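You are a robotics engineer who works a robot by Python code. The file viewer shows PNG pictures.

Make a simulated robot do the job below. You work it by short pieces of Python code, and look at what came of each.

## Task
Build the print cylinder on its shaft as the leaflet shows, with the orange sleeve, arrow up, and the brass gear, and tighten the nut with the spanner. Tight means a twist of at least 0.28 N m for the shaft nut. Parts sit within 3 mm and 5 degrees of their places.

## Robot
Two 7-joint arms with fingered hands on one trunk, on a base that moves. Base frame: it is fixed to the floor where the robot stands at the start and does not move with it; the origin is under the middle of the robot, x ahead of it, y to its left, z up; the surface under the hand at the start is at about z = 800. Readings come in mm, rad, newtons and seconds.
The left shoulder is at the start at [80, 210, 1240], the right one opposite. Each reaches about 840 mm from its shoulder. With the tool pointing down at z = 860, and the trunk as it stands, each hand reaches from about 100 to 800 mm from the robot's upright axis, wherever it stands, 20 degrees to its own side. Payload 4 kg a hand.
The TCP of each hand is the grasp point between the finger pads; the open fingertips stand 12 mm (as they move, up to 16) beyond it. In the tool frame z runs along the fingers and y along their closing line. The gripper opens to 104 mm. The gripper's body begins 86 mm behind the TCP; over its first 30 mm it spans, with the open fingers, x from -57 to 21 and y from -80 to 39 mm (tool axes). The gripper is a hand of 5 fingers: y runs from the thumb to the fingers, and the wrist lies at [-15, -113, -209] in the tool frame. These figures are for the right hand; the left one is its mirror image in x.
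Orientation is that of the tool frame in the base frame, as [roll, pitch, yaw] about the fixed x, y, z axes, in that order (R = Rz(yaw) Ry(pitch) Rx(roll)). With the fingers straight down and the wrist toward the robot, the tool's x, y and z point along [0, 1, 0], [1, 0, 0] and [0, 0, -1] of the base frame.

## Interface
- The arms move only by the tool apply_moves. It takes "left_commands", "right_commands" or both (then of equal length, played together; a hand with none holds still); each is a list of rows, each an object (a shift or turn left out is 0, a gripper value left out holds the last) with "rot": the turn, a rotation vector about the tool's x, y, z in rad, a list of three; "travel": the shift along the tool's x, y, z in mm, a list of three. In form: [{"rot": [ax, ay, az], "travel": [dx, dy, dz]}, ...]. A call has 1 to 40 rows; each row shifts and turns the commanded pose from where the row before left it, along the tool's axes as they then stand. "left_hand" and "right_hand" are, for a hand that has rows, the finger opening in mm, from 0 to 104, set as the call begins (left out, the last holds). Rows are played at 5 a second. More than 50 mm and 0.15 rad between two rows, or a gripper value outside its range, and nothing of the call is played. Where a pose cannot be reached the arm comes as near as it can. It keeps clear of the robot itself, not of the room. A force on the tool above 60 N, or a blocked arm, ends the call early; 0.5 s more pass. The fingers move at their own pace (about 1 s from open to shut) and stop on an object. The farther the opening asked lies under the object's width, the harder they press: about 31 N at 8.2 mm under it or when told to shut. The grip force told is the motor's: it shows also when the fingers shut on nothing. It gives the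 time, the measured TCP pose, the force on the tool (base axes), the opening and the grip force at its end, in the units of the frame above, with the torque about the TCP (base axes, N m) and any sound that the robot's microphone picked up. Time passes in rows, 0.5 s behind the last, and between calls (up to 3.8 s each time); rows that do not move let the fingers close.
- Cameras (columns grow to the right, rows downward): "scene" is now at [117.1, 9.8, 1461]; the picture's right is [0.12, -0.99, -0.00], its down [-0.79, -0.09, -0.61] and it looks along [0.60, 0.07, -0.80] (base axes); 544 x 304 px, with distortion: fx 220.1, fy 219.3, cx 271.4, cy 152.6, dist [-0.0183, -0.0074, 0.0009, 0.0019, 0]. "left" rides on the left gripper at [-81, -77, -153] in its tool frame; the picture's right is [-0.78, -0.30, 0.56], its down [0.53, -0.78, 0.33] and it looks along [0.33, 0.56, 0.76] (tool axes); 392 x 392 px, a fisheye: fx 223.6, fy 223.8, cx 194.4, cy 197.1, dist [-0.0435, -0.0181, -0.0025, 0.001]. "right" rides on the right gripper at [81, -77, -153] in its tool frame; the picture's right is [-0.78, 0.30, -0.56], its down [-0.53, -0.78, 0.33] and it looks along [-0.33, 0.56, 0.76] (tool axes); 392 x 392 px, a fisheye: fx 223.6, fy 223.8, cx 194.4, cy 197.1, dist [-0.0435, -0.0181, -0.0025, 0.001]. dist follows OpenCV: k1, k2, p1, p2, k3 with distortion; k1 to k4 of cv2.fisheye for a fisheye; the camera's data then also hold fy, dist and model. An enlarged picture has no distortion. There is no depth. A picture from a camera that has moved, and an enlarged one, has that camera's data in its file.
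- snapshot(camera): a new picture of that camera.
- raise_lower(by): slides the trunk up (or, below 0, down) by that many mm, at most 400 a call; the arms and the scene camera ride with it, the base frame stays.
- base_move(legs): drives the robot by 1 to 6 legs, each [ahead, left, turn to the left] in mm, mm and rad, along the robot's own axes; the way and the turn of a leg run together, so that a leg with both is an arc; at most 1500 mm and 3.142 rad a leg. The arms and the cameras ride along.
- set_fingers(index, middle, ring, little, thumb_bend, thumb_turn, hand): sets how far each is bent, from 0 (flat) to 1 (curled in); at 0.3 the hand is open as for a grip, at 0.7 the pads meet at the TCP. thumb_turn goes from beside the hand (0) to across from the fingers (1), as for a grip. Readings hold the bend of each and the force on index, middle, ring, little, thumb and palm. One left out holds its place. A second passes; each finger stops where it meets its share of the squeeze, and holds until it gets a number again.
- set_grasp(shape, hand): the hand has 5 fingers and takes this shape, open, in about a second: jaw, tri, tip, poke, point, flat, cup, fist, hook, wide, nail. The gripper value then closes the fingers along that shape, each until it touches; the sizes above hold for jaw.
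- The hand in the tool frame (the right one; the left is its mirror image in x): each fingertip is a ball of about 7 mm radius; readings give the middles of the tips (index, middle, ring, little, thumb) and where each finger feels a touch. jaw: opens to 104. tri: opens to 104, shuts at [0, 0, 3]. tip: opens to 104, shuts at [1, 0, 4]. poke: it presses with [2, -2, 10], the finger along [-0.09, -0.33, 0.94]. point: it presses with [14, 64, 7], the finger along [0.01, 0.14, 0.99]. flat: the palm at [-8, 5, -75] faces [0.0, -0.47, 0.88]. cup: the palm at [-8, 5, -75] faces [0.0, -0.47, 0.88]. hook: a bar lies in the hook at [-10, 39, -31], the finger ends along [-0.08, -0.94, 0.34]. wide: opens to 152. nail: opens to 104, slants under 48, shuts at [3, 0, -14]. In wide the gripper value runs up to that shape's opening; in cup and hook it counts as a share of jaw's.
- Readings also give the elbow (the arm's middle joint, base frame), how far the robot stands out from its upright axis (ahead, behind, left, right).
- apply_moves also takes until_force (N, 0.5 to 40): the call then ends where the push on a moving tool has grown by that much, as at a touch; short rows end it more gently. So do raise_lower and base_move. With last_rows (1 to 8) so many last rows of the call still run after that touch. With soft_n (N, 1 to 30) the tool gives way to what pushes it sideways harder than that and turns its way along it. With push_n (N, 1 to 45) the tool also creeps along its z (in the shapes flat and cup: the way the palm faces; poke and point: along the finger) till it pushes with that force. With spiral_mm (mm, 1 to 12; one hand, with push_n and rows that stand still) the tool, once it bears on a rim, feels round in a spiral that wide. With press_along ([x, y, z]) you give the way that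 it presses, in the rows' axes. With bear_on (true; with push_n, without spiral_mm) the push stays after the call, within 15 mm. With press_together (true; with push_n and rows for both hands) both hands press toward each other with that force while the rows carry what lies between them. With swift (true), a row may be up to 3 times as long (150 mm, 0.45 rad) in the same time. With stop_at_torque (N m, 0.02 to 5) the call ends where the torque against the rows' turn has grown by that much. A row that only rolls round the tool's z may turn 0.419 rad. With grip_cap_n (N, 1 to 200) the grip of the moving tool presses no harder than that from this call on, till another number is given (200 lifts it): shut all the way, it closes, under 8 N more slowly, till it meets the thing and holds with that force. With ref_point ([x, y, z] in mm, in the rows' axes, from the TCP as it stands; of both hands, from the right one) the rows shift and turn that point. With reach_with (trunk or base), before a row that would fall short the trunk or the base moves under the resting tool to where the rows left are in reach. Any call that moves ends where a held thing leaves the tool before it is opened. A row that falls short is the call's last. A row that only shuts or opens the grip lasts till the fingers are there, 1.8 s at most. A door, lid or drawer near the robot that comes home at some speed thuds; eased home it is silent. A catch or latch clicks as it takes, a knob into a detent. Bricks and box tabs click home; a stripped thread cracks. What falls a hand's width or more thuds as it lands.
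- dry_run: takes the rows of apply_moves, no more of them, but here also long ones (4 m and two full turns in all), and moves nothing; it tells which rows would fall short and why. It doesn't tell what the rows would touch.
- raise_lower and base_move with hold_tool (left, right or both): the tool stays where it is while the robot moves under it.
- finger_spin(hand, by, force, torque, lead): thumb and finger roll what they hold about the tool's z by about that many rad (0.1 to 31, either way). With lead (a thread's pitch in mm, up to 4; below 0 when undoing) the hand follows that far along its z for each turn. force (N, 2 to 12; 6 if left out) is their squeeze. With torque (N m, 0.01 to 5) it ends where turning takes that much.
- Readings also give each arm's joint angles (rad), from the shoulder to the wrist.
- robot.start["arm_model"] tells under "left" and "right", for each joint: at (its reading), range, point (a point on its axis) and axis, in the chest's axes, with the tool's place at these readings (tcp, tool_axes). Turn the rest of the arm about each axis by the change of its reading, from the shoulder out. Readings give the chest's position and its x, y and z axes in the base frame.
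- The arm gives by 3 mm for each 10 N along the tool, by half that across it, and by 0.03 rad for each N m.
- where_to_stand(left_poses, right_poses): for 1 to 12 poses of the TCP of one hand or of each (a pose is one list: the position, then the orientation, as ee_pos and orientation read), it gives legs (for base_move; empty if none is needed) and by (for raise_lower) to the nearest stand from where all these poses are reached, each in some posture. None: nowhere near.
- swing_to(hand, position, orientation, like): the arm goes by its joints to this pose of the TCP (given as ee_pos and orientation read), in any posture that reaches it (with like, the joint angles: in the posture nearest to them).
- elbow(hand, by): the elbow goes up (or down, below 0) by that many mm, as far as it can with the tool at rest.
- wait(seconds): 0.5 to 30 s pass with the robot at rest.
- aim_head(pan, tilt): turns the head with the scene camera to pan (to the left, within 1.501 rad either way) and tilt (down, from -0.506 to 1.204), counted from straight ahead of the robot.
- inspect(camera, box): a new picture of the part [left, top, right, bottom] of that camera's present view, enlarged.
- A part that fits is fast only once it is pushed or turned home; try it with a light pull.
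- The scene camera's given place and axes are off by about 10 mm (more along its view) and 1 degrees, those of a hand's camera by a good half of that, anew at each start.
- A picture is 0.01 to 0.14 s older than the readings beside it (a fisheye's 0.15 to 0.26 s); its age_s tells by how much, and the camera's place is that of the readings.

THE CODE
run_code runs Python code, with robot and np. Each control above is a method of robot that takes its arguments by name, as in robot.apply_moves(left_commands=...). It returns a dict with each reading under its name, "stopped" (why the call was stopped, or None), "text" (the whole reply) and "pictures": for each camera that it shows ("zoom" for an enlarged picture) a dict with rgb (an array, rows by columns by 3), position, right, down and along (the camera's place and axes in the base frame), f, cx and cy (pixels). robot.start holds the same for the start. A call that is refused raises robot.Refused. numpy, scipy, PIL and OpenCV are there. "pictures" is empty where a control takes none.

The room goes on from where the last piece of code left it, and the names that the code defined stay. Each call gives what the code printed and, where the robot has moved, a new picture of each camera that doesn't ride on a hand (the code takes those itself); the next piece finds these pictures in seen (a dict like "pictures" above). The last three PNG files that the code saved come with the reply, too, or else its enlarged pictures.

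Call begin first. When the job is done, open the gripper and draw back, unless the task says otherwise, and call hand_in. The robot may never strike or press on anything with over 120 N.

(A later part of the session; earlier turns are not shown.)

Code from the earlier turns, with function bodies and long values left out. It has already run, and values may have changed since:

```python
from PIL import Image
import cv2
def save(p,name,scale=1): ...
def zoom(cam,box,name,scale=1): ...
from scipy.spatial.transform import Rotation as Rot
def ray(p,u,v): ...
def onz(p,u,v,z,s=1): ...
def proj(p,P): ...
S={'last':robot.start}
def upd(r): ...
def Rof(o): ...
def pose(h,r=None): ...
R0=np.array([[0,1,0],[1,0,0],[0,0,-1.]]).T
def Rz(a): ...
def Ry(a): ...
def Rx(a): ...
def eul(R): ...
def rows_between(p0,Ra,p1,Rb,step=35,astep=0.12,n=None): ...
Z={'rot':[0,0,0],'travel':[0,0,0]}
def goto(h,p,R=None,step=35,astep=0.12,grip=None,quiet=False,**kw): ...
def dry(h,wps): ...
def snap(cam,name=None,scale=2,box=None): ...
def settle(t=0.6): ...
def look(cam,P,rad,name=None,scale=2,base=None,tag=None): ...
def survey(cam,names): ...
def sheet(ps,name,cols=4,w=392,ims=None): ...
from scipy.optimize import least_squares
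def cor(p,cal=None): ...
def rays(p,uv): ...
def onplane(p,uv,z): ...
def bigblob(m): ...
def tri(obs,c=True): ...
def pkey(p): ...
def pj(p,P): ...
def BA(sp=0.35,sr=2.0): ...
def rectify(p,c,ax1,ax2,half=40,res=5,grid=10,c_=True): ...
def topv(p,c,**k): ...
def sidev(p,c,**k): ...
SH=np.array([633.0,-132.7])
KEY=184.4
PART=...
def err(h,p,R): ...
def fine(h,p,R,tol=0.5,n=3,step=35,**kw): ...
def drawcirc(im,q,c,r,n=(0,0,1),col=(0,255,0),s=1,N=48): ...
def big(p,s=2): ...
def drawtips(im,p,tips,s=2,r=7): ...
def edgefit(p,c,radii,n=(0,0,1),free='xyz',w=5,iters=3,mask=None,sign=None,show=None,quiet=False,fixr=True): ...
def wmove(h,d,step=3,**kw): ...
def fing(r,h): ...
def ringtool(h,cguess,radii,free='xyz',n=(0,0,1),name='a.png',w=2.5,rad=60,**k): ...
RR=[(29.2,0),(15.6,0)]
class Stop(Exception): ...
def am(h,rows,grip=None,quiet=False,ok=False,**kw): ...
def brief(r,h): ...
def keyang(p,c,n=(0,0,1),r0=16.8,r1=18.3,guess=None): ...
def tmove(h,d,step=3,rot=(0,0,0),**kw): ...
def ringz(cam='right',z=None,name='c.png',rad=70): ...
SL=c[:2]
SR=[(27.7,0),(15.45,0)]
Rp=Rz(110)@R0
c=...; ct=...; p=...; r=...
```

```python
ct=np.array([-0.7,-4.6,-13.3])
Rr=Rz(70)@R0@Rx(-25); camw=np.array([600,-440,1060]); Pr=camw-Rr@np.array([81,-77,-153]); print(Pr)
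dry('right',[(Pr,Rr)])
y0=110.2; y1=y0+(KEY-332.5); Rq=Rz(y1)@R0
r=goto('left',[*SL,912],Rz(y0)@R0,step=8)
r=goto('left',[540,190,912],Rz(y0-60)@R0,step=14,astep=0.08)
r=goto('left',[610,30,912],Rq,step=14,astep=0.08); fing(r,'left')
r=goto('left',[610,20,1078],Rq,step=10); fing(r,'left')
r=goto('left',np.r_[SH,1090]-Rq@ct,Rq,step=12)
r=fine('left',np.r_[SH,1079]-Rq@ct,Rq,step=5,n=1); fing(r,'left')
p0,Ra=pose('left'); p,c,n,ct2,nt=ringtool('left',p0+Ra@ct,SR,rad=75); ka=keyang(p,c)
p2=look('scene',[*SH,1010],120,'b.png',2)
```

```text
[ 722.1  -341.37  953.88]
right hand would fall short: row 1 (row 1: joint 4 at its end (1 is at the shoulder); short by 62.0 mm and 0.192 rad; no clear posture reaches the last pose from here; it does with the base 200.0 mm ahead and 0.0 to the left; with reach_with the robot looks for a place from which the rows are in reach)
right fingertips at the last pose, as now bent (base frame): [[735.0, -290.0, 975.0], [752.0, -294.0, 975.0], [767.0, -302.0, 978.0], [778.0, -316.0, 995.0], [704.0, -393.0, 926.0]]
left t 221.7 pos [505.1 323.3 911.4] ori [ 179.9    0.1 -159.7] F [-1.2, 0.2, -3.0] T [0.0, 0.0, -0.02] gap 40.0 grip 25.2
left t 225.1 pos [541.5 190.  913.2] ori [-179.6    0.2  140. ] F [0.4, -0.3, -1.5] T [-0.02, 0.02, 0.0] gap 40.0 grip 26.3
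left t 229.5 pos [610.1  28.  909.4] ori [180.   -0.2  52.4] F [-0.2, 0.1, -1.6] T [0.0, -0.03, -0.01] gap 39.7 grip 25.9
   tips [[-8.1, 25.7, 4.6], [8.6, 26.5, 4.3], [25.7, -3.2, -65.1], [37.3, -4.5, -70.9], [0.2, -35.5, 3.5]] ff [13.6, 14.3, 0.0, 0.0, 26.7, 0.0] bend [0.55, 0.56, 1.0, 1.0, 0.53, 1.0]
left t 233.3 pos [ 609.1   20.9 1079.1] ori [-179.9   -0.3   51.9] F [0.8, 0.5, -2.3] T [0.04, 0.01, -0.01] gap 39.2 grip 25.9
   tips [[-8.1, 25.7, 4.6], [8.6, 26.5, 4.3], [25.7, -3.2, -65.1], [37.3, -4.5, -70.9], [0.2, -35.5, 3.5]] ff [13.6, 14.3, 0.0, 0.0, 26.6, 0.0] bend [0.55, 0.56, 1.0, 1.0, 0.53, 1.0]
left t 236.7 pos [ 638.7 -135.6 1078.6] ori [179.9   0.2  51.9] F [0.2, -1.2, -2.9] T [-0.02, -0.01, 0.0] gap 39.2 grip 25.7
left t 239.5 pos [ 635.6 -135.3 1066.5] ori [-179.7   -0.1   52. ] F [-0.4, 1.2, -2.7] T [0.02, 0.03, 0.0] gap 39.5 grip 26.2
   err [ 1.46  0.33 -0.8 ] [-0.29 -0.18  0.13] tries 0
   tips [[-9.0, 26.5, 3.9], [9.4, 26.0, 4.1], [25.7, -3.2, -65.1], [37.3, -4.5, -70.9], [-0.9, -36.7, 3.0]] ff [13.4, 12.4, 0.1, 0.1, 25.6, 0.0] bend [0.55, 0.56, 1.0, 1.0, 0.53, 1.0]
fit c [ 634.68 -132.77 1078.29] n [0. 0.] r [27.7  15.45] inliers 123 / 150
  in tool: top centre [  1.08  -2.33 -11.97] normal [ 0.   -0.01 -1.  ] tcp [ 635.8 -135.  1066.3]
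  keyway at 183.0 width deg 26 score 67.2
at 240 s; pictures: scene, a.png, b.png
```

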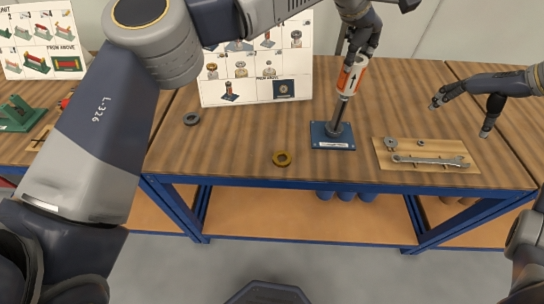

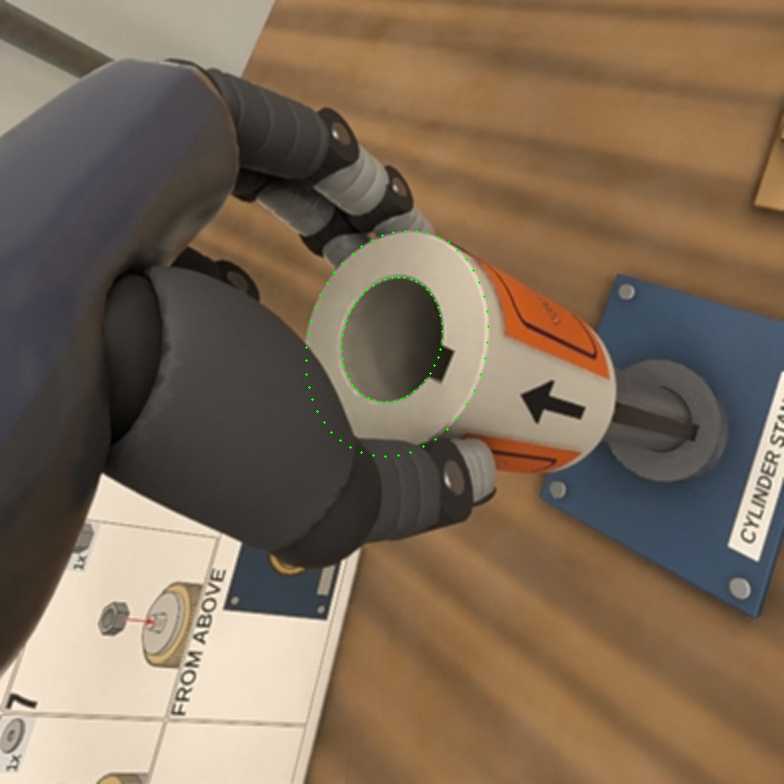

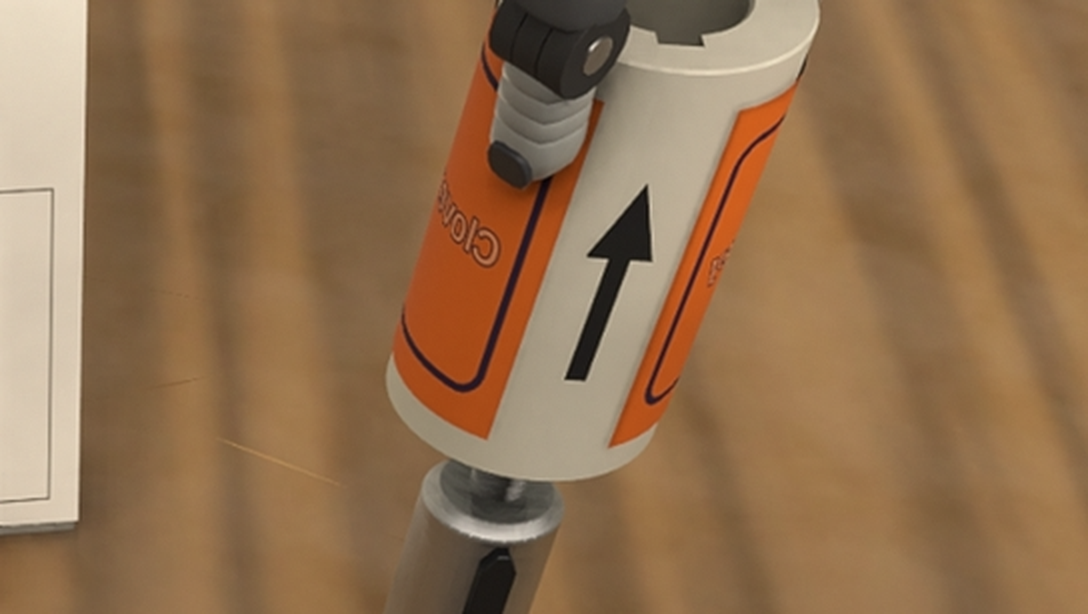

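```python
Rr=Rz(60)@R0@Rx(-10); Pr=np.array([635,-360,950]); print('cam',Pr+Rr@np.array([81,-77,-153]))
rr_=dry('right',[(Pr,Rr)])
if 'every row' not in rr_['text']:
    Pr=np.array([600,-360,950]); Rr=Rz(55)@R0; rr_=dry('right',[(Pr,Rr)])
if 'every row' in rr_['text']: r=goto('right',Pr,Rr)
settle()
def sil(p,z0,z1,rad,w=4,c=None):
    """left/right silhouette offsets (mm) of an upright cylinder at SH, between heights z0..z1; returns centre offset at z0,z1, radius, lateral dir"""
    c=SH if c is None else c
    q=cor(p); d=np.r_[c,0]-q['position']; d[2]=0; D=np.linalg.norm(d); d/=D; e=np.cross(d,[0,0,1])
    im=cv2.GaussianBlur(q['rgb'].astype(np.float32),(0,0),0.8); zs=np.linspace(z0,z1,40); out=[]
    for s in(-1,1):
        o=s*rad+np.linspace(-w,w,int(w*20)+1)
        P=np.r_[c,0]+zs[:,None,None]*np.array([0,0,1.])+o[None,:,None]*e
        uv=pj(q,P.reshape(-1,3)).reshape(len(zs),len(o),2).astype(np.float32)
        v=cv2.remap(im,uv[...,0],uv[...,1],cv2.INTER_LINEAR); g=np.linalg.norm(np.gradient(v,axis=1),axis=2); y=o[g.argmax(1)]
        ss=least_squares(lambda x:x[0]+x[1]*np.linspace(-.5,.5,40)-y,[np.median(y),0],loss='cauchy',f_scale=0.15); out.append((ss.x[0]-ss.x[1]/2,ss.x[0]+ss.x[1]/2,(np.abs(ss.fun)<0.3).sum()))
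    out=np.array(out); print(' ',p['cam'],'dir',e[:2],'z',z0,z1,'centre',out[:,:2].mean(0),'radius',(out[1,:2]-out[0,:2])/2,'inl',out[:,2])
    return out[:,:2].mean(0),e
pr=look('right',[*SH,990],110); ps_=look('scene',[*SH,990],190); 
sheet([pr,ps_],'a.png',2,800,[sidev(x,[*SH,990],half=100,res=4) for x in (pr,ps_)])
for x in (pr,ps_): sil(x,900,945,15); sil(x,1000,1050,28.2)
```

```text
cam [ 513.65 -408.18 1087.3 ]
every row is in reach
right fingertips at the last pose, as now bent (base frame): [[658.0, -309.0, 957.0], [674.0, -316.0, 956.0], [688.0, -325.0, 960.0], [698.0, -337.0, 978.0], [605.0, -412.0, 937.0]]
right t 241.2 pos [ 635.  -361.3  948.7] ori [170.1  -0.1 150.1] F [0.3, -0.2, 0.0] T [-0.03, -0.01, 0.03] gap 98.7 grip 0.1
  right dir [ 0.92 -0.4 ] z 900 945 centre [-1.64 -1.89] radius [16.47 16.15] inl [38. 22.]
  right dir [ 0.92 -0.4 ] z 1000 1050 centre [1.11 1.38] radius [26.47 26.21] inl [24. 37.]
  scene dir [-0.26 -0.96] z 900 945 centre [-0.75 -0.18] radius [12.49 12.01] inl [25. 37.]
  scene dir [-0.26 -0.96] z 1000 1050 centre [-0.57  0.61] radius [26.09 26.08] inl [31. 36.]
at 242 s; pictures: scene, a.png
```

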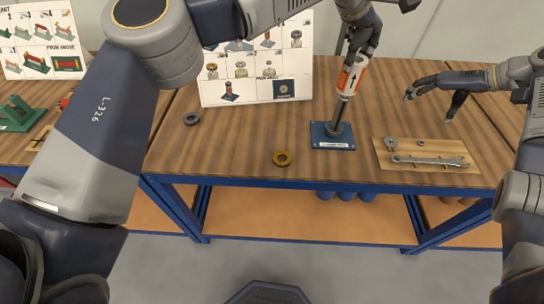

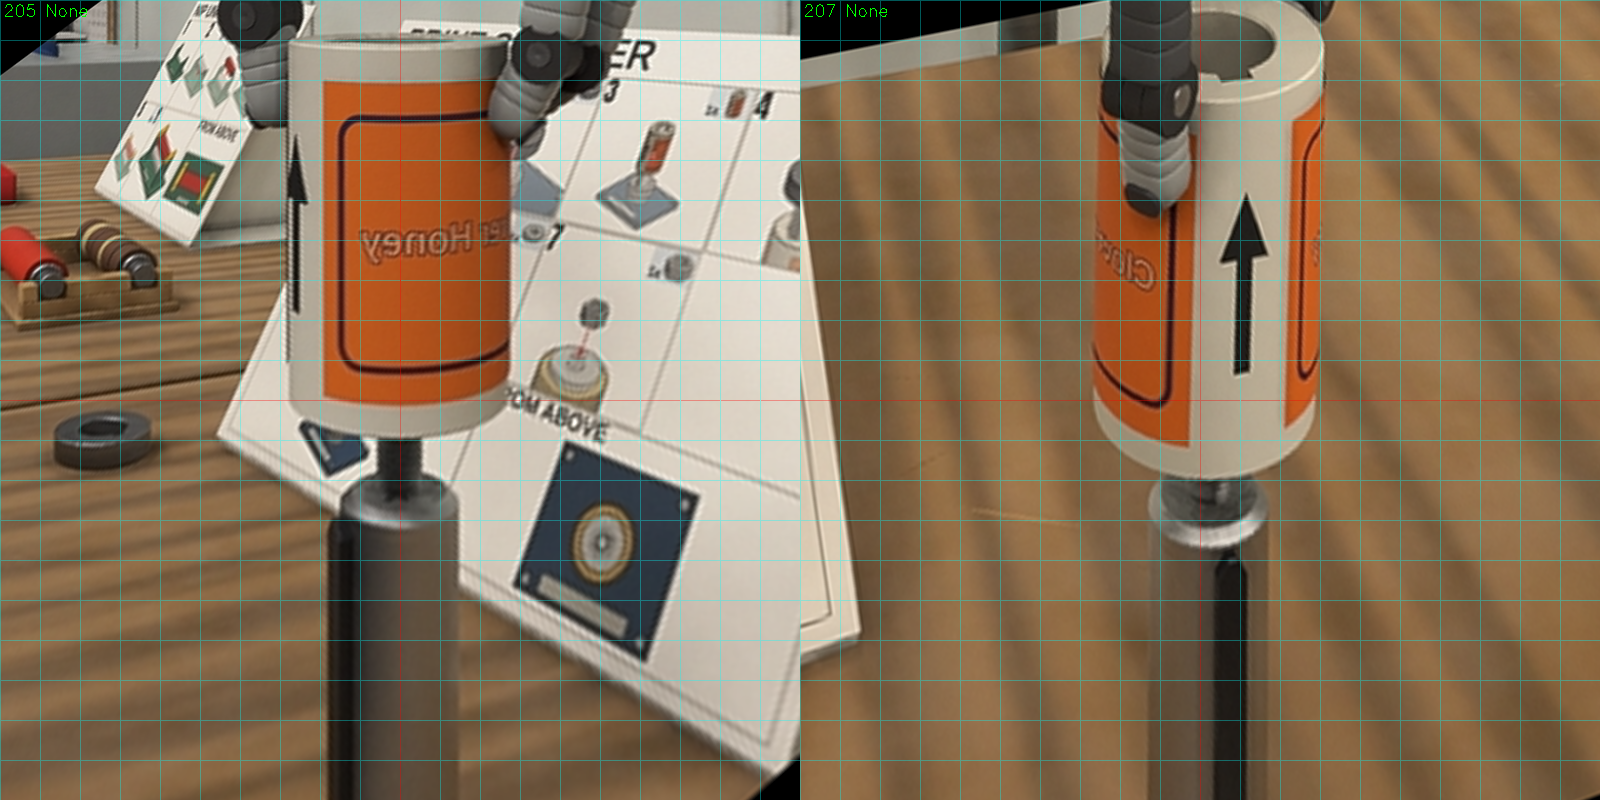

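```python
def wrot(h,rv_deg,pivot,d=(0,0,0),n=None,**kw):
    p0,Ra=pose(h); D=Rot.from_rotvec(np.radians(rv_deg)).as_matrix(); pivot=np.array(pivot,float)
    p1=pivot+D@(p0-pivot)+np.array(d,float); return am(h,rows_between(p0,Ra,p1,D@Ra,3,0.03,n),**kw)
r=wrot('left',[-1.1,0.3,0],[*SH,990],[-0.2,-1.0,0])
r=wmove('left',[0,0,-18],3,until_force=4); settle()
pr=look('right',[*SH,980],110); ps_=look('scene',[*SH,980],190); 
sheet([pr,ps_],'a.png',2,800,[sidev(x,[*SH,980],half=100,res=4) for x in (pr,ps_)])
```

```text
left t 242.6 pos [ 636.2 -135.1 1066.6] ori [179.7   0.6  52. ] F [0.4, 0.5, -2.6] T [0.01, -0.01, -0.01] gap 39.5 grip 25.7
left t 244.1 pos [ 635.8 -134.6 1046.6] ori [179.7   0.6  52.1] F [-0.8, 0.4, -1.4] T [0.0, -0.03, 0.03] gap 39.5 grip 26.2
at 245 s; pictures: scene, a.png
```

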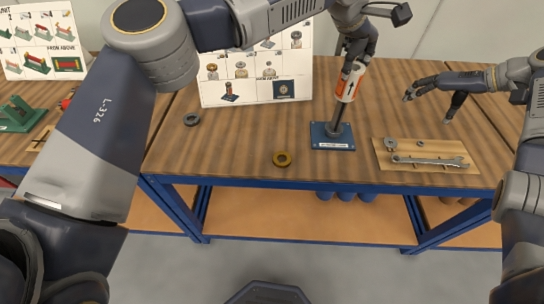

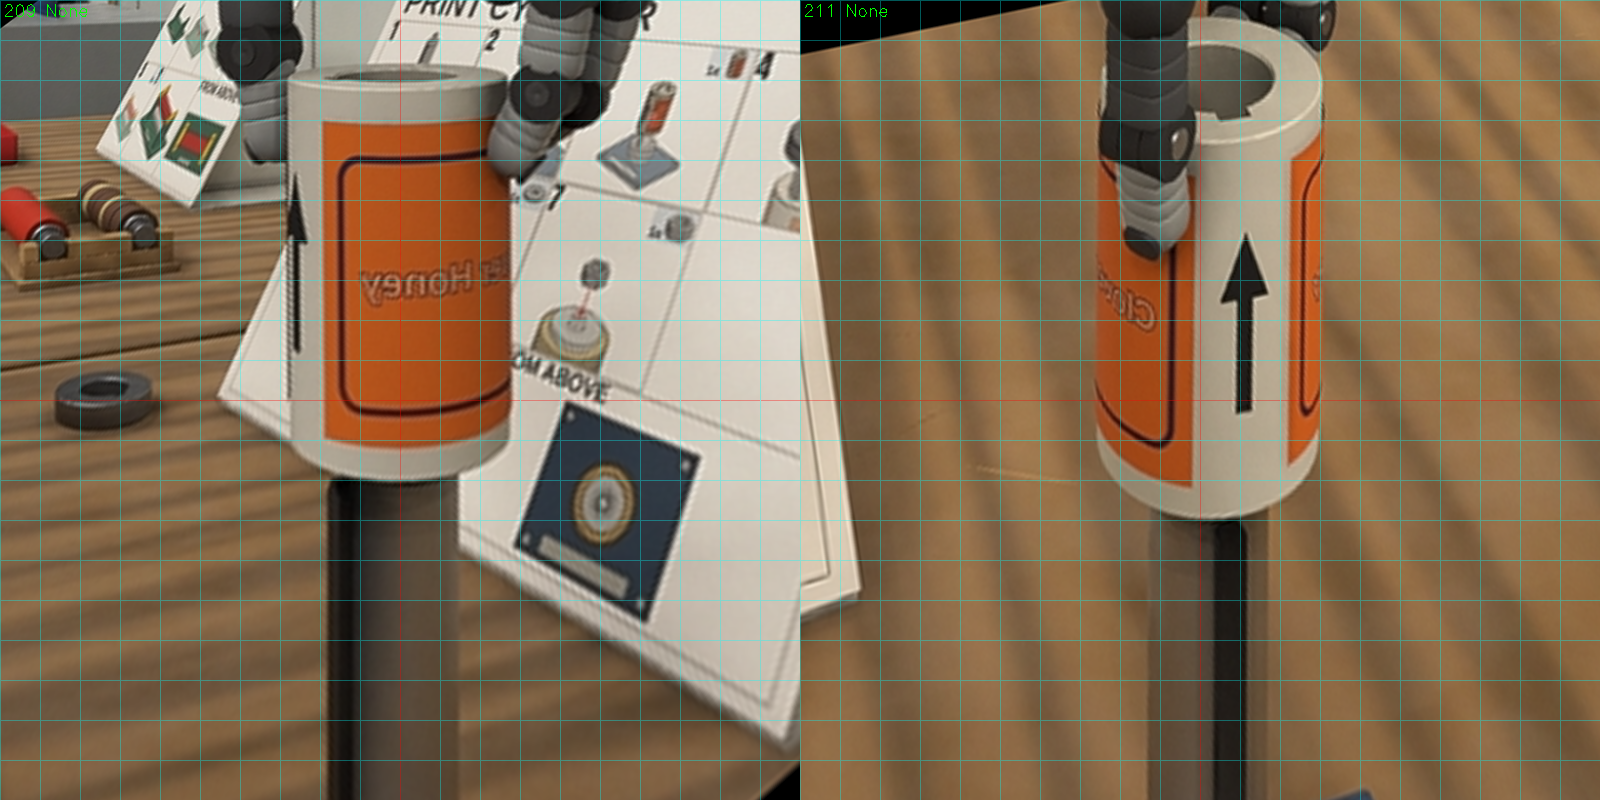

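```python
def slide(h,stages,f=5,step=1.5):
    for dz in stages:
        r=wmove(h,[0,0,-dz],step,until_force=f,quiet=True); s=r['stopped']
        r=settle(0.6); brief(r,h)
        if s: return True
        F=np.array(r[h+'_mean force'])[:2]
        if np.linalg.norm(F)>2: wmove(h,np.r_[np.clip(F*0.25,-1,1),0],quiet=True)
    return False
st=slide('left',[8,10,15,30,30,22])
fing(S['last'],'left')
pr=look('right',[*SH,900],110); ps_=look('scene',[*SH,900],190); 
sheet([pr,ps_],'a.png',2,800,[sidev(x,[*SH,900],half=100,res=4) for x in (pr,ps_)])
```

```text
left t 246.9 pos [ 637.  -134.6 1040.9] ori [179.7   0.6  52.1] F [-0.09, -0.16, -1.74] T [0.0, -0.03, -0.02] gap 39.5 grip 26.2
left t 249.2 pos [ 636.2 -135.7 1029.8] ori [179.7   0.6  52.1] F [0.08, -0.01, -1.98] T [0.01, 0.02, -0.01] gap 39.4 grip 25.9
left t 252.2 pos [ 636.7 -134.5 1014.7] ori [179.7   0.9  52.2] F [-0.56, 1.04, -1.62] T [0.07, 0.01, 0.0] gap 39.5 grip 26.2
left t 257.1 pos [ 636.2 -136.3  985.5] ori [179.4   1.   52.1] F [0.91, 1.1, -1.08] T [0.04, -0.01, -0.01] gap 39.9 grip 25.7
left t 262.0 pos [ 635.6 -136.   956.5] ori [179.5   1.   52.1] F [1.1, 3.62, -0.5] T [0.02, -0.01, 0.01] gap 39.4 grip 26.4
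left t 266.4 pos [ 636.3 -135.6  932.3] ori [179.5   1.   52.1] F [2.52, 0.88, -1.31] T [-0.01, 0.02, 0.0] gap 39.3 grip 25.7
   tips [[-8.4, 25.9, 3.4], [8.1, 26.1, 4.1], [25.7, -3.2, -65.1], [37.3, -4.5, -70.9], [-0.4, -35.5, 2.7]] ff [12.9, 14.2, 0.0, 0.0, 26.5, 0.0] bend [0.55, 0.56, 1.0, 1.0, 0.55, 1.0]
at 267 s; pictures: scene, a.png
```

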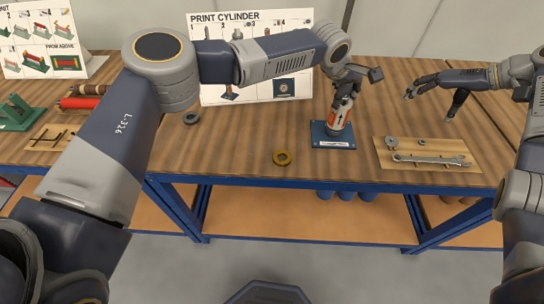

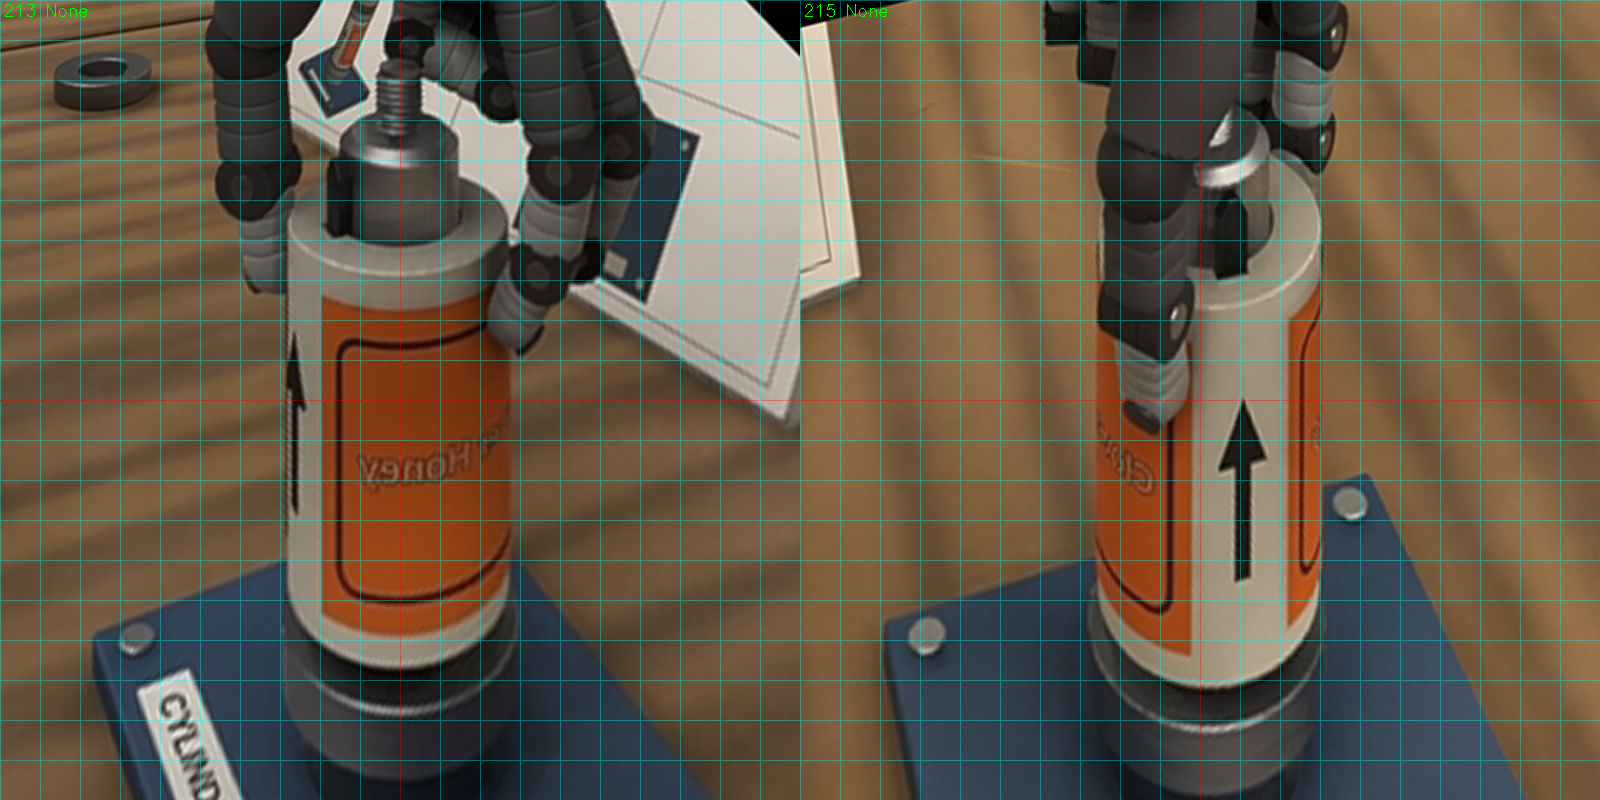

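```python
st=slide('left',[14],f=5,step=1)
r=am('left',[Z]*4,grip=78); fing(r,'left')
r=wmove('left',[0,0,85],8,until_force=6); settle()
pr=look('right',[*SH,900],110); ps_=look('scene',[*SH,900],190); 
sheet([pr,ps_],'a.png',2,800,[sidev(x,[*SH,900],half=100,res=4) for x in (pr,ps_)])
A=PART['ringA'][0]
for y0 in (60,75,90):
    y1=y0-109.7; print(y0)
    dry('left',[([590,100,1010],Rz(0)@R0),([*A,950],Rz(y0)@R0),([*A,812],Rz(y0)@R0),([*A,840],Rz(y0)@R0),([610,200,840],Rz(y0-50)@R0),([610,100,840],Rz(y1)@R0),([610,20,1015],Rz(y1)@R0),([*SH,1015],Rz(y1)@R0),([*SH,945],Rz(y1)@R0)])
```

```text
left t 269.8 pos [ 636.8 -135.4  923.7] ori [179.5   1.   52.1] F [-0.5, 1.4, 0.7] T [0.02, 0.01, 0.0] gap 39.3 grip 25.7
   >> stopped in row 13 (left hand): the force on the tool changed by as much as was asked; the commanded pose now lies on the row's line, as far along as the tool got
left t 270.4 pos [ 636.8 -135.4  923.7] ori [179.5   1.   52.1] F [-0.29, 1.15, -0.09] T [0.0, 0.03, -0.02] gap 39.3 grip 26.2
left t 272.2 pos [ 637.1 -135.6  923.8] ori [179.6   1.   52.1] F [0.04, 0.27, -0.06] T [-0.01, -0.01, 0.01] gap 78.1 grip 0.1
   tips [[-9.4, 45.6, 3.7], [9.2, 46.6, 4.0], [24.8, -7.2, -56.7], [35.6, -7.9, -61.8], [-0.9, -48.0, 3.0]] ff [0.0, 0.0, 0.0, 0.0, 0.0, 0.1] bend [0.4, 0.4, 0.95, 0.96, 0.4, 0.99]
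left t 276.2 pos [ 637.1 -137.1 1008.5] ori [179.6   1.   52.1] F [-0.6, -0.5, 0.4] T [0.0, 0.0, 0.0] gap 78.1 grip 0.1
60
every row is in reach
left fingertips at the last pose, as now bent (base frame): [[656.0, -173.0, 940.0], [670.0, -161.0, 940.0], [648.0, -110.0, 1000.0], [656.0, -102.0, 1006.0], [603.0, -96.0, 941.0]]
75
every row is in reach
left fingertips at the last pose, as now bent (base frame): [[666.0, -165.0, 940.0], [676.0, -151.0, 940.0], [642.0, -107.0, 1000.0], [647.0, -98.0, 1006.0], [595.0, -105.0, 941.0]]
90
every row is in reach
left fingertips at the last pose, as now bent (base frame): [[674.0, -156.0, 940.0], [680.0, -139.0, 940.0], [635.0, -106.0, 1000.0], [638.0, -95.0, 1006.0], [589.0, -116.0, 941.0]]
at 277 s; pictures: scene, a.png
```

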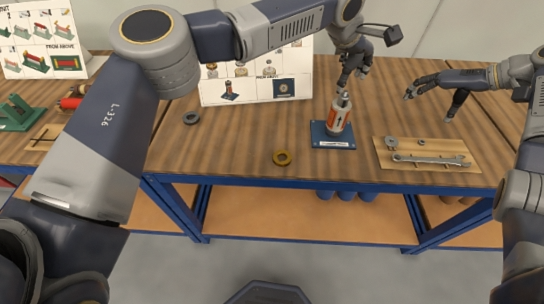

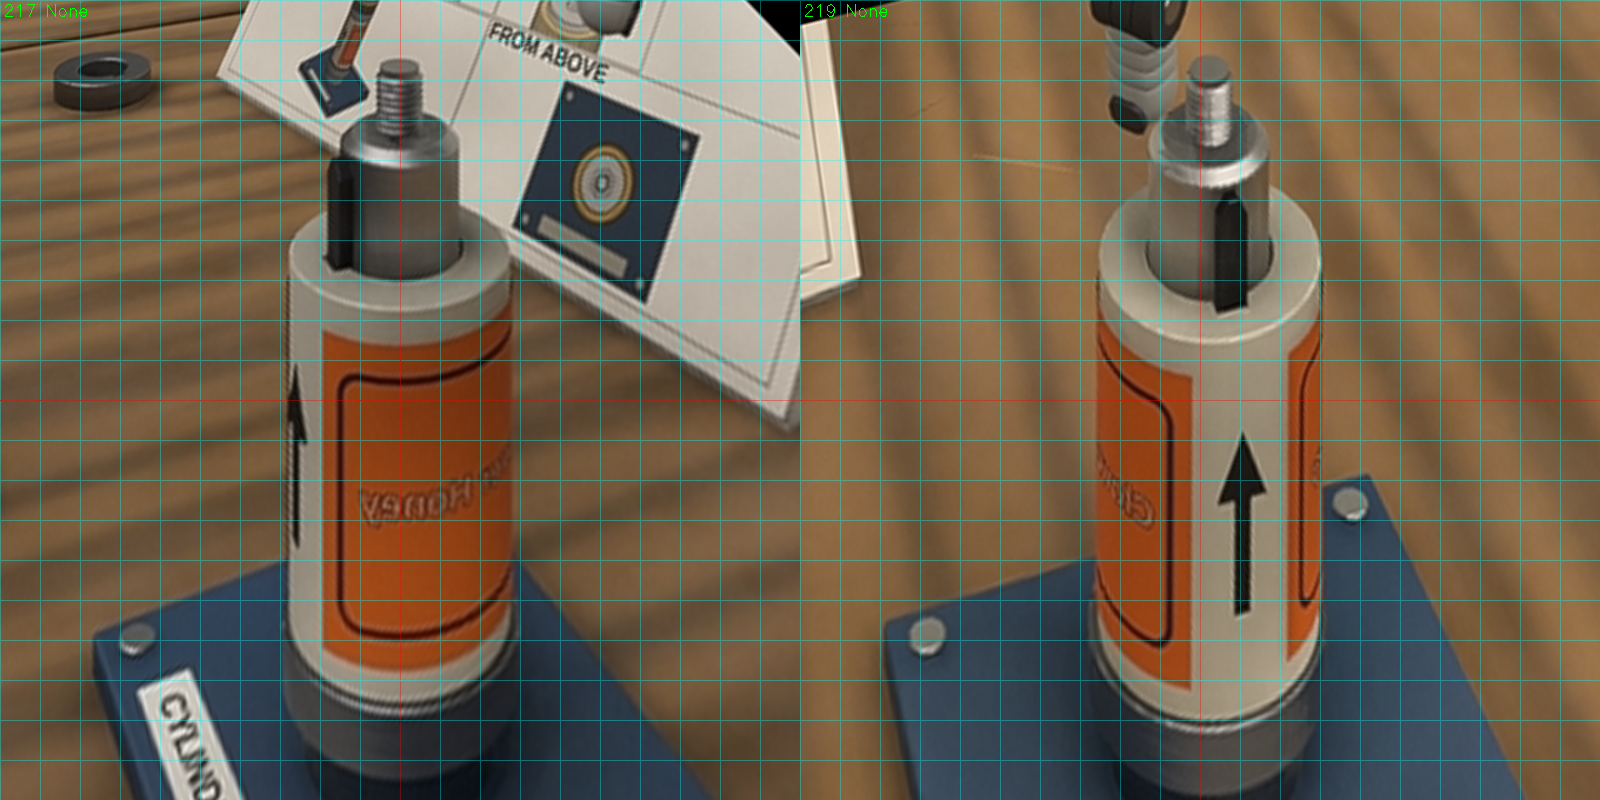

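```python
Rp=Rz(70)@R0
r=goto('left',[610,-60,1030],Rz(-20)@R0)
r=goto('left',[600,250,960],Rz(40)@R0)
r=goto('left',[*A,900],Rp,grip=78)
r=fine('left',[*A,836],Rp,n=1,step=15)
p,c,n,ct,nt=ringtool('left',[*A,817],RR,w=3); ka=keyang(p,c)
p2=look('scene',[*A,860],130,'b.png',2)
```

```text
left t 277.9 pos [ 609.9  -58.  1029.9] ori [179.9   0.2  69.9] F [0.7, -0.8, 0.3] T [-0.01, 0.03, -0.01] gap 78.1 grip 0.1
left t 281.1 pos [600.9 250.1 960.5] ori [179.7  -0.2 129.9] F [0.3, 0.2, 0.4] T [0.02, -0.03, -0.01] gap 78.1 grip 0.1
left t 282.6 pos [643.5 356.6 899.4] ori [-179.6    0.   159.8] F [0.2, 0.2, -0.2] T [0.03, -0.01, -0.03] gap 78.2 grip 0.1
left t 285.1 pos [643.8 358.3 837.5] ori [-179.9    0.2  159.9] F [0.7, -0.8, -0.2] T [0.0, 0.0, -0.02] gap 78.2 grip 0.0
   err [ 0.  -0.9 -1.5] [0.16 0.18 0.09] tries 0
fit c [643.97 355.67 817.74] n [0. 0.] r [29.2 15.6] inliers 129 / 171
  in tool: top centre [-0.75 -2.04 20.06] normal [-0. -0. -1.] tcp [643.9 357.9 837.8]
  keyway at 293.5 width deg 27 score 6.2
at 286 s; pictures: scene, a.png, b.png
```

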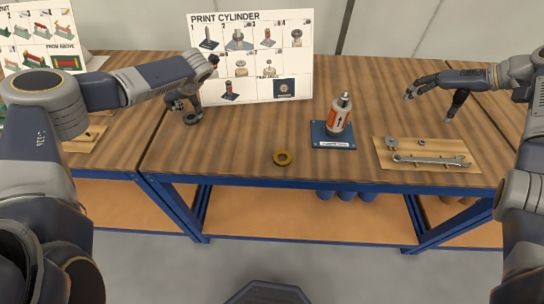

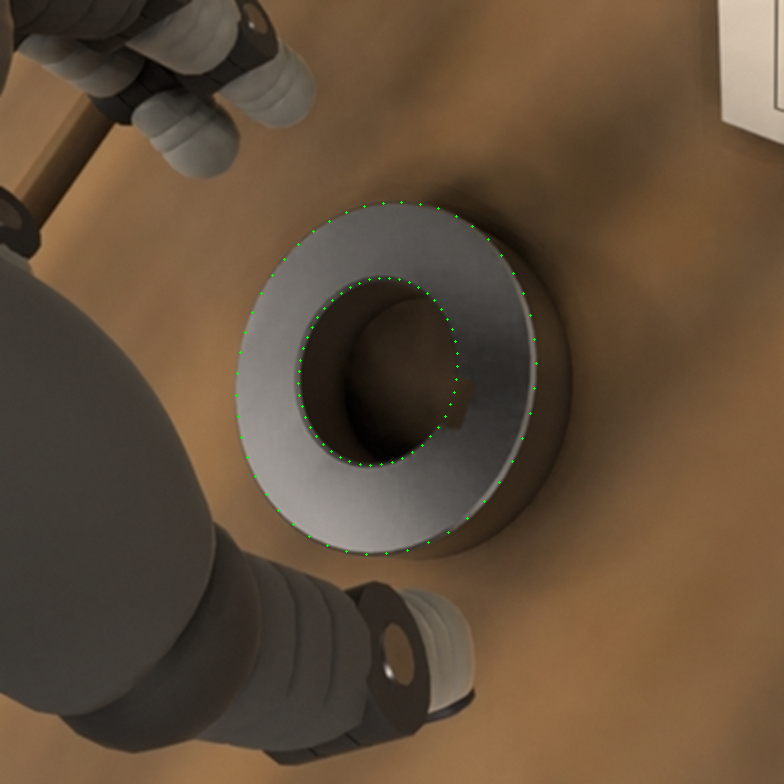

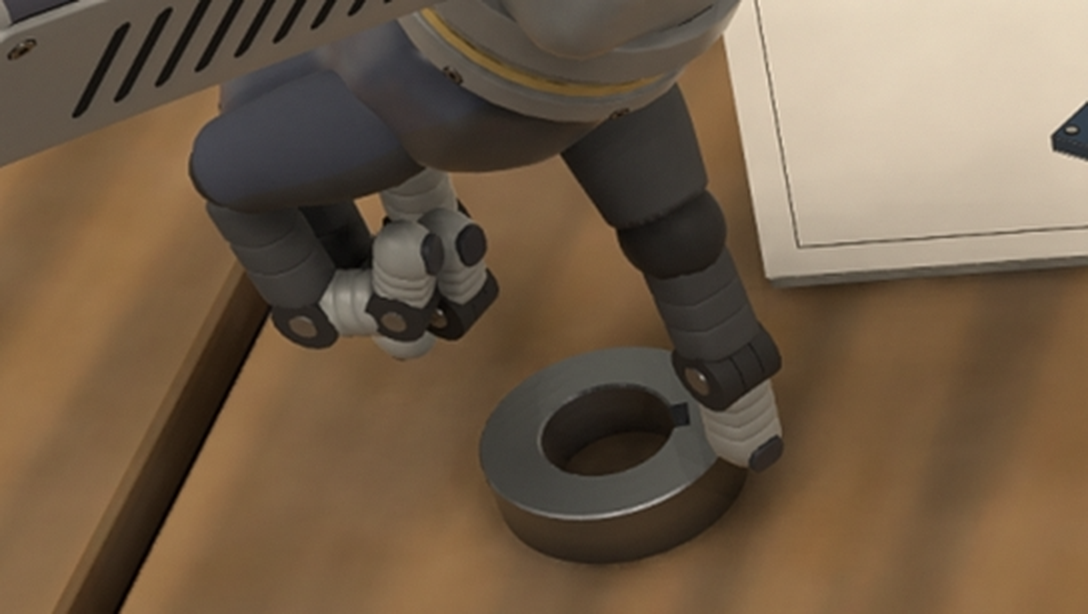

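```python
def pick_flat(h,ct,RR,pre=64,cap=26,dz=None,c=None):
    r=tmove(h,[ct[0],ct[1]+0.5,ct[2]-1],5,quiet=True)
    r=tmove(h,[0,0,14],1.5,until_force=2.5); fing(r,h)
    r=tmove(h,[0,0,-0.8],quiet=True)
    r=am(h,[Z]*3,grip=pre,quiet=True)
    r=am(h,[Z]*8,grip=0,grip_cap_n=cap); fing(r,h); print(r.get(h+'_touch'))
    p,c,n,ct,nt=ringtool(h,c,RR); keyang(p,c)
    r=tmove(h,[0,0,-7],3,quiet=True)
    r=am(h,[{'rot':[0,0,0],'travel':[0,0,s*12]} for s in (-1,1)]*4,quiet=True); r=settle(1.5); brief(r,h); fing(r,h); print(r.get(h+'_touch'))
    p0,Ra=pose(h); p,c,n,ct2,nt=ringtool(h,p0+Ra@ct,RR); ka=keyang(p,c)
    return p,c,(ct+ct2)/2,ka
p,c,ct,ka=pick_flat('left',ct,RR,c=c)
```

```text
left t 289.0 pos [644.5 354.  811. ] ori [180.    0.1 159.9] F [0.1, -0.1, 2.2] T [0.12, -0.02, 0.01] gap 78.2 grip 0.0
   >> stopped in row 8 (left hand): the force on the tool changed by as much as was asked; the commanded pose now lies on the row's line, as far along as the tool got
   tips [[-9.4, 45.6, 3.7], [9.2, 46.6, 4.0], [24.8, -7.2, -56.7], [35.6, -7.9, -61.8], [-0.9, -48.0, 3.0]] ff [0.0, 1.7, 0.1, 0.0, 0.1, 0.0] bend [0.4, 0.4, 0.95, 0.96, 0.4, 0.99]
left t 293.1 pos [644.4 355.1 812.2] ori [-179.9    0.2  159.9] F [0.1, -0.11, -0.16] T [0.02, -0.03, 0.0] gap 46.0 grip 25.2
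   tips [[-9.1, 33.2, 4.3], [9.0, 33.9, 3.7], [24.9, -3.9, -65.9], [37.1, -5.9, -70.6], [0.6, -32.6, 2.6]] ff [12.0, 13.2, 0.0, 0.0, 25.6, 0.1] bend [0.5, 0.5, 1.0, 1.0, 0.55, 1.0]
[[-6.9, 28.7, 3.7], [9.4, 29.5, 4.0], None, None, [0.1, -28.0, 2.7]]
fit c [642.74 356.24 816.37] n [0. 0.] r [29.2 15.6] inliers 95 / 153
  in tool: top centre [ 1.94  0.49 -4.17] normal [-0. -0. -1.] tcp [644.4 355.1 812.2]
  keyway at 293.5 width deg 26 score 13.7
left t 298.4 pos [645.6 356.1 820.8] ori [-179.9    0.2  159.9] F [-0.11, -0.24, -2.47] T [0.0, -0.01, 0.0] gap 45.8 grip 25.9
   tips [[-9.1, 33.2, 4.3], [9.0, 33.9, 3.7], [24.9, -3.9, -65.9], [37.1, -5.9, -70.6], [0.6, -32.6, 2.6]] ff [11.9, 13.4, 0.0, 0.0, 25.3, 0.1] bend [0.5, 0.49, 1.0, 1.0, 0.55, 1.0]
[[-7.2, 28.6, 3.6], [10.0, 30.5, 4.3], None, None, [0.1, -28.3, 3.1]]
fit c [643.84 358.   825.3 ] n [0. 0.] r [29.2 15.6] inliers 91 / 147
  in tool: top centre [ 2.29  1.18 -4.51] normal [-0. -0. -1.] tcp [645.6 356.1 820.8]
  keyway at 293.0 width deg 25 score 28.6
at 299 s; pictures: scene, a.png
```

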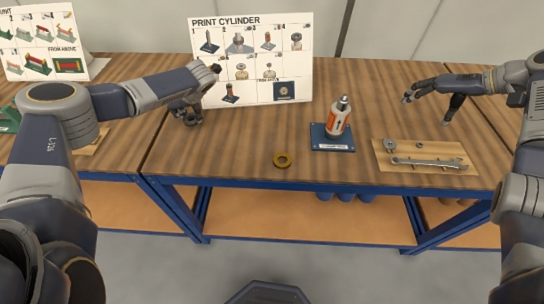

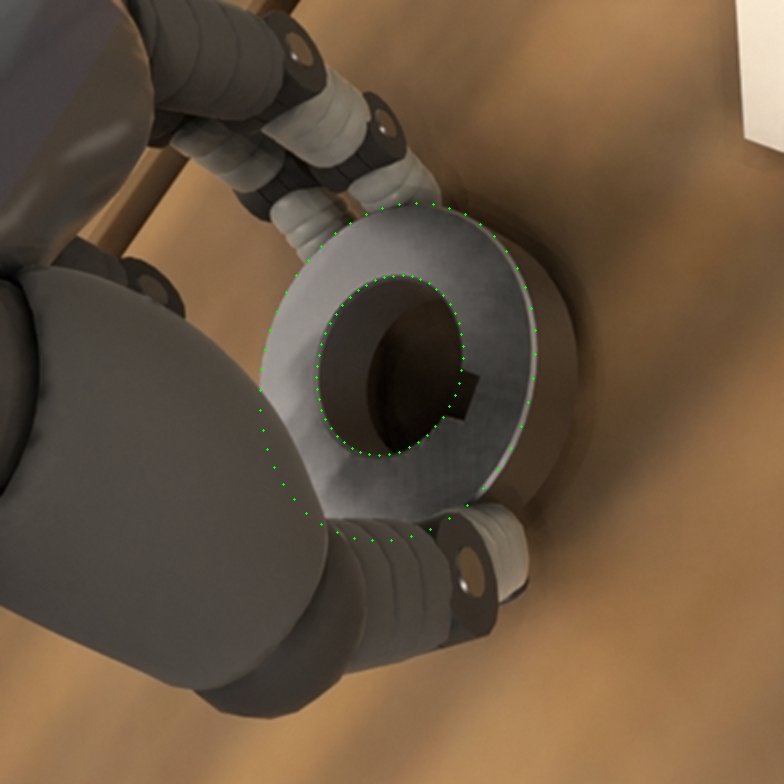

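```python
y0=69.9; y1=y0+KEY-293.5; Rq=Rz(y1)@R0
r=goto('left',[600,250,840],Rz(y0-50)@R0,step=14,astep=0.08)
r=goto('left',[610,100,840],Rq,step=14,astep=0.08); fing(r,'left')
r=goto('left',[610,20,1015],Rq,step=10); fing(r,'left')
r=goto('left',np.r_[SH,1020]-Rq@ct,Rq,step=12)
r=fine('left',np.r_[SH,1008]-Rq@ct,Rq,step=5,n=1); fing(r,'left')
r=wmove('left',[0,0,-19],3,until_force=3.5)
def check_on_stud(h,ct,RR,zc=975):
    p0,Ra=pose(h); p,c,n,ct2,nt=ringtool(h,p0+Ra@ct,RR,rad=45); ka=keyang(p,c)
    cs,_,_=edgefit(p,[*SH,983.5],[(5.2,0)],free='xyr',w=2.0)
    v=big(p); q=cor(p)
    for rr,dz in RR: drawcirc(v,q,c,rr,s=2)
    drawcirc(v,q,cs,4.9,s=2,col=(255,0,0),N=20); drawcirc(v,q,[*cs[:2],967.5],12,s=2,col=(255,0,0)); Image.fromarray(v).save('a.png')
    print('part - stud',c-cs)
    o='right' if h=='left' else 'left'
    pr=look(o,[*SH,zc],60); ps_=look('scene',[*SH,zc],100); 
    sheet([pr,ps_],'b.png',2,800,[sidev(x,[*SH,zc],half=50,res=8) for x in (pr,ps_)])
    return c,cs,ka
c,cs,ka=check_on_stud('left',ct,RR)
```

```text
left t 301.8 pos [598.5 249.9 839.6] ori [-179.6    0.2  109.8] F [-0.4, -0.1, -1.8] T [0.01, -0.01, 0.02] gap 45.8 grip 26.1
left t 304.9 pos [610.6  99.5 840. ] ori [-179.9   -0.3   51. ] F [0.2, 0.3, -2.9] T [-0.02, 0.01, -0.01] gap 45.8 grip 25.9
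   tips [[-8.5, 32.5, 4.0], [8.3, 34.3, 3.9], [24.9, -3.9, -65.9], [37.1, -5.9, -70.6], [-0.8, -33.5, 3.2]] ff [13.5, 13.6, 0.0, 0.0, 25.4, 0.1] bend [0.5, 0.5, 1.0, 1.0, 0.55, 1.0]
left t 309.4 pos [ 610.2   19.2 1014.7] ori [179.9   0.1  50.6] F [0.2, 0.4, -3.0] T [-0.01, 0.06, -0.02] gap 45.2 grip 26.3
   tips [[-9.5, 32.5, 3.1], [8.3, 34.3, 3.9], [24.9, -3.9, -65.9], [37.1, -5.9, -70.6], [-0.8, -33.5, 3.2]] ff [12.2, 13.4, 0.1, 0.0, 25.7, 0.0] bend [0.51, 0.5, 1.0, 1.0, 0.55, 1.0]
left t 313.2 pos [ 631.7 -133.3 1015.8] ori [179.9   0.   50.6] F [0.5, 0.2, -2.8] T [0.02, 0.02, 0.0] gap 45.2 grip 25.9
left t 315.0 pos [ 630.2 -132.9 1002.6] ori [-180.     0.    50.6] F [0.9, -0.5, -1.3] T [-0.02, 0.04, 0.0] gap 45.8 grip 25.7
   err [ 0.82 -0.91  1.06] [-0.02 -0.03  0.21] tries 0
   tips [[-8.9, 32.1, 4.7], [9.2, 33.9, 4.2], [24.9, -3.9, -65.9], [37.1, -5.9, -70.6], [-0.8, -33.5, 3.2]] ff [13.0, 13.1, 0.0, 0.0, 25.6, 0.1] bend [0.51, 0.5, 1.0, 1.0, 0.55, 1.0]
left t 316.9 pos [ 629.6 -134.   984.7] ori [-179.9    0.2   50.7] F [0.4, 0.3, -2.8] T [-0.01, 0.04, 0.04] gap 45.8 grip 26.3
fit c [ 633.52 -132.93  986.4 ] n [0. 0.] r [29.2 15.6] inliers 87 / 150
  in tool: top centre [ 3.39  2.29 -1.82] normal [-0. -0. -1.] tcp [ 629.6 -134.1  984.6]
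  keyway at 185.0 width deg 27 score 14.8
fit c [ 632.26 -132.49  983.5 ] n [0. 0.] r [5.38] inliers 75 / 85
part - stud [ 1.27 -0.44  2.9 ]
at 317 s; pictures: scene, a.png, b.png
```

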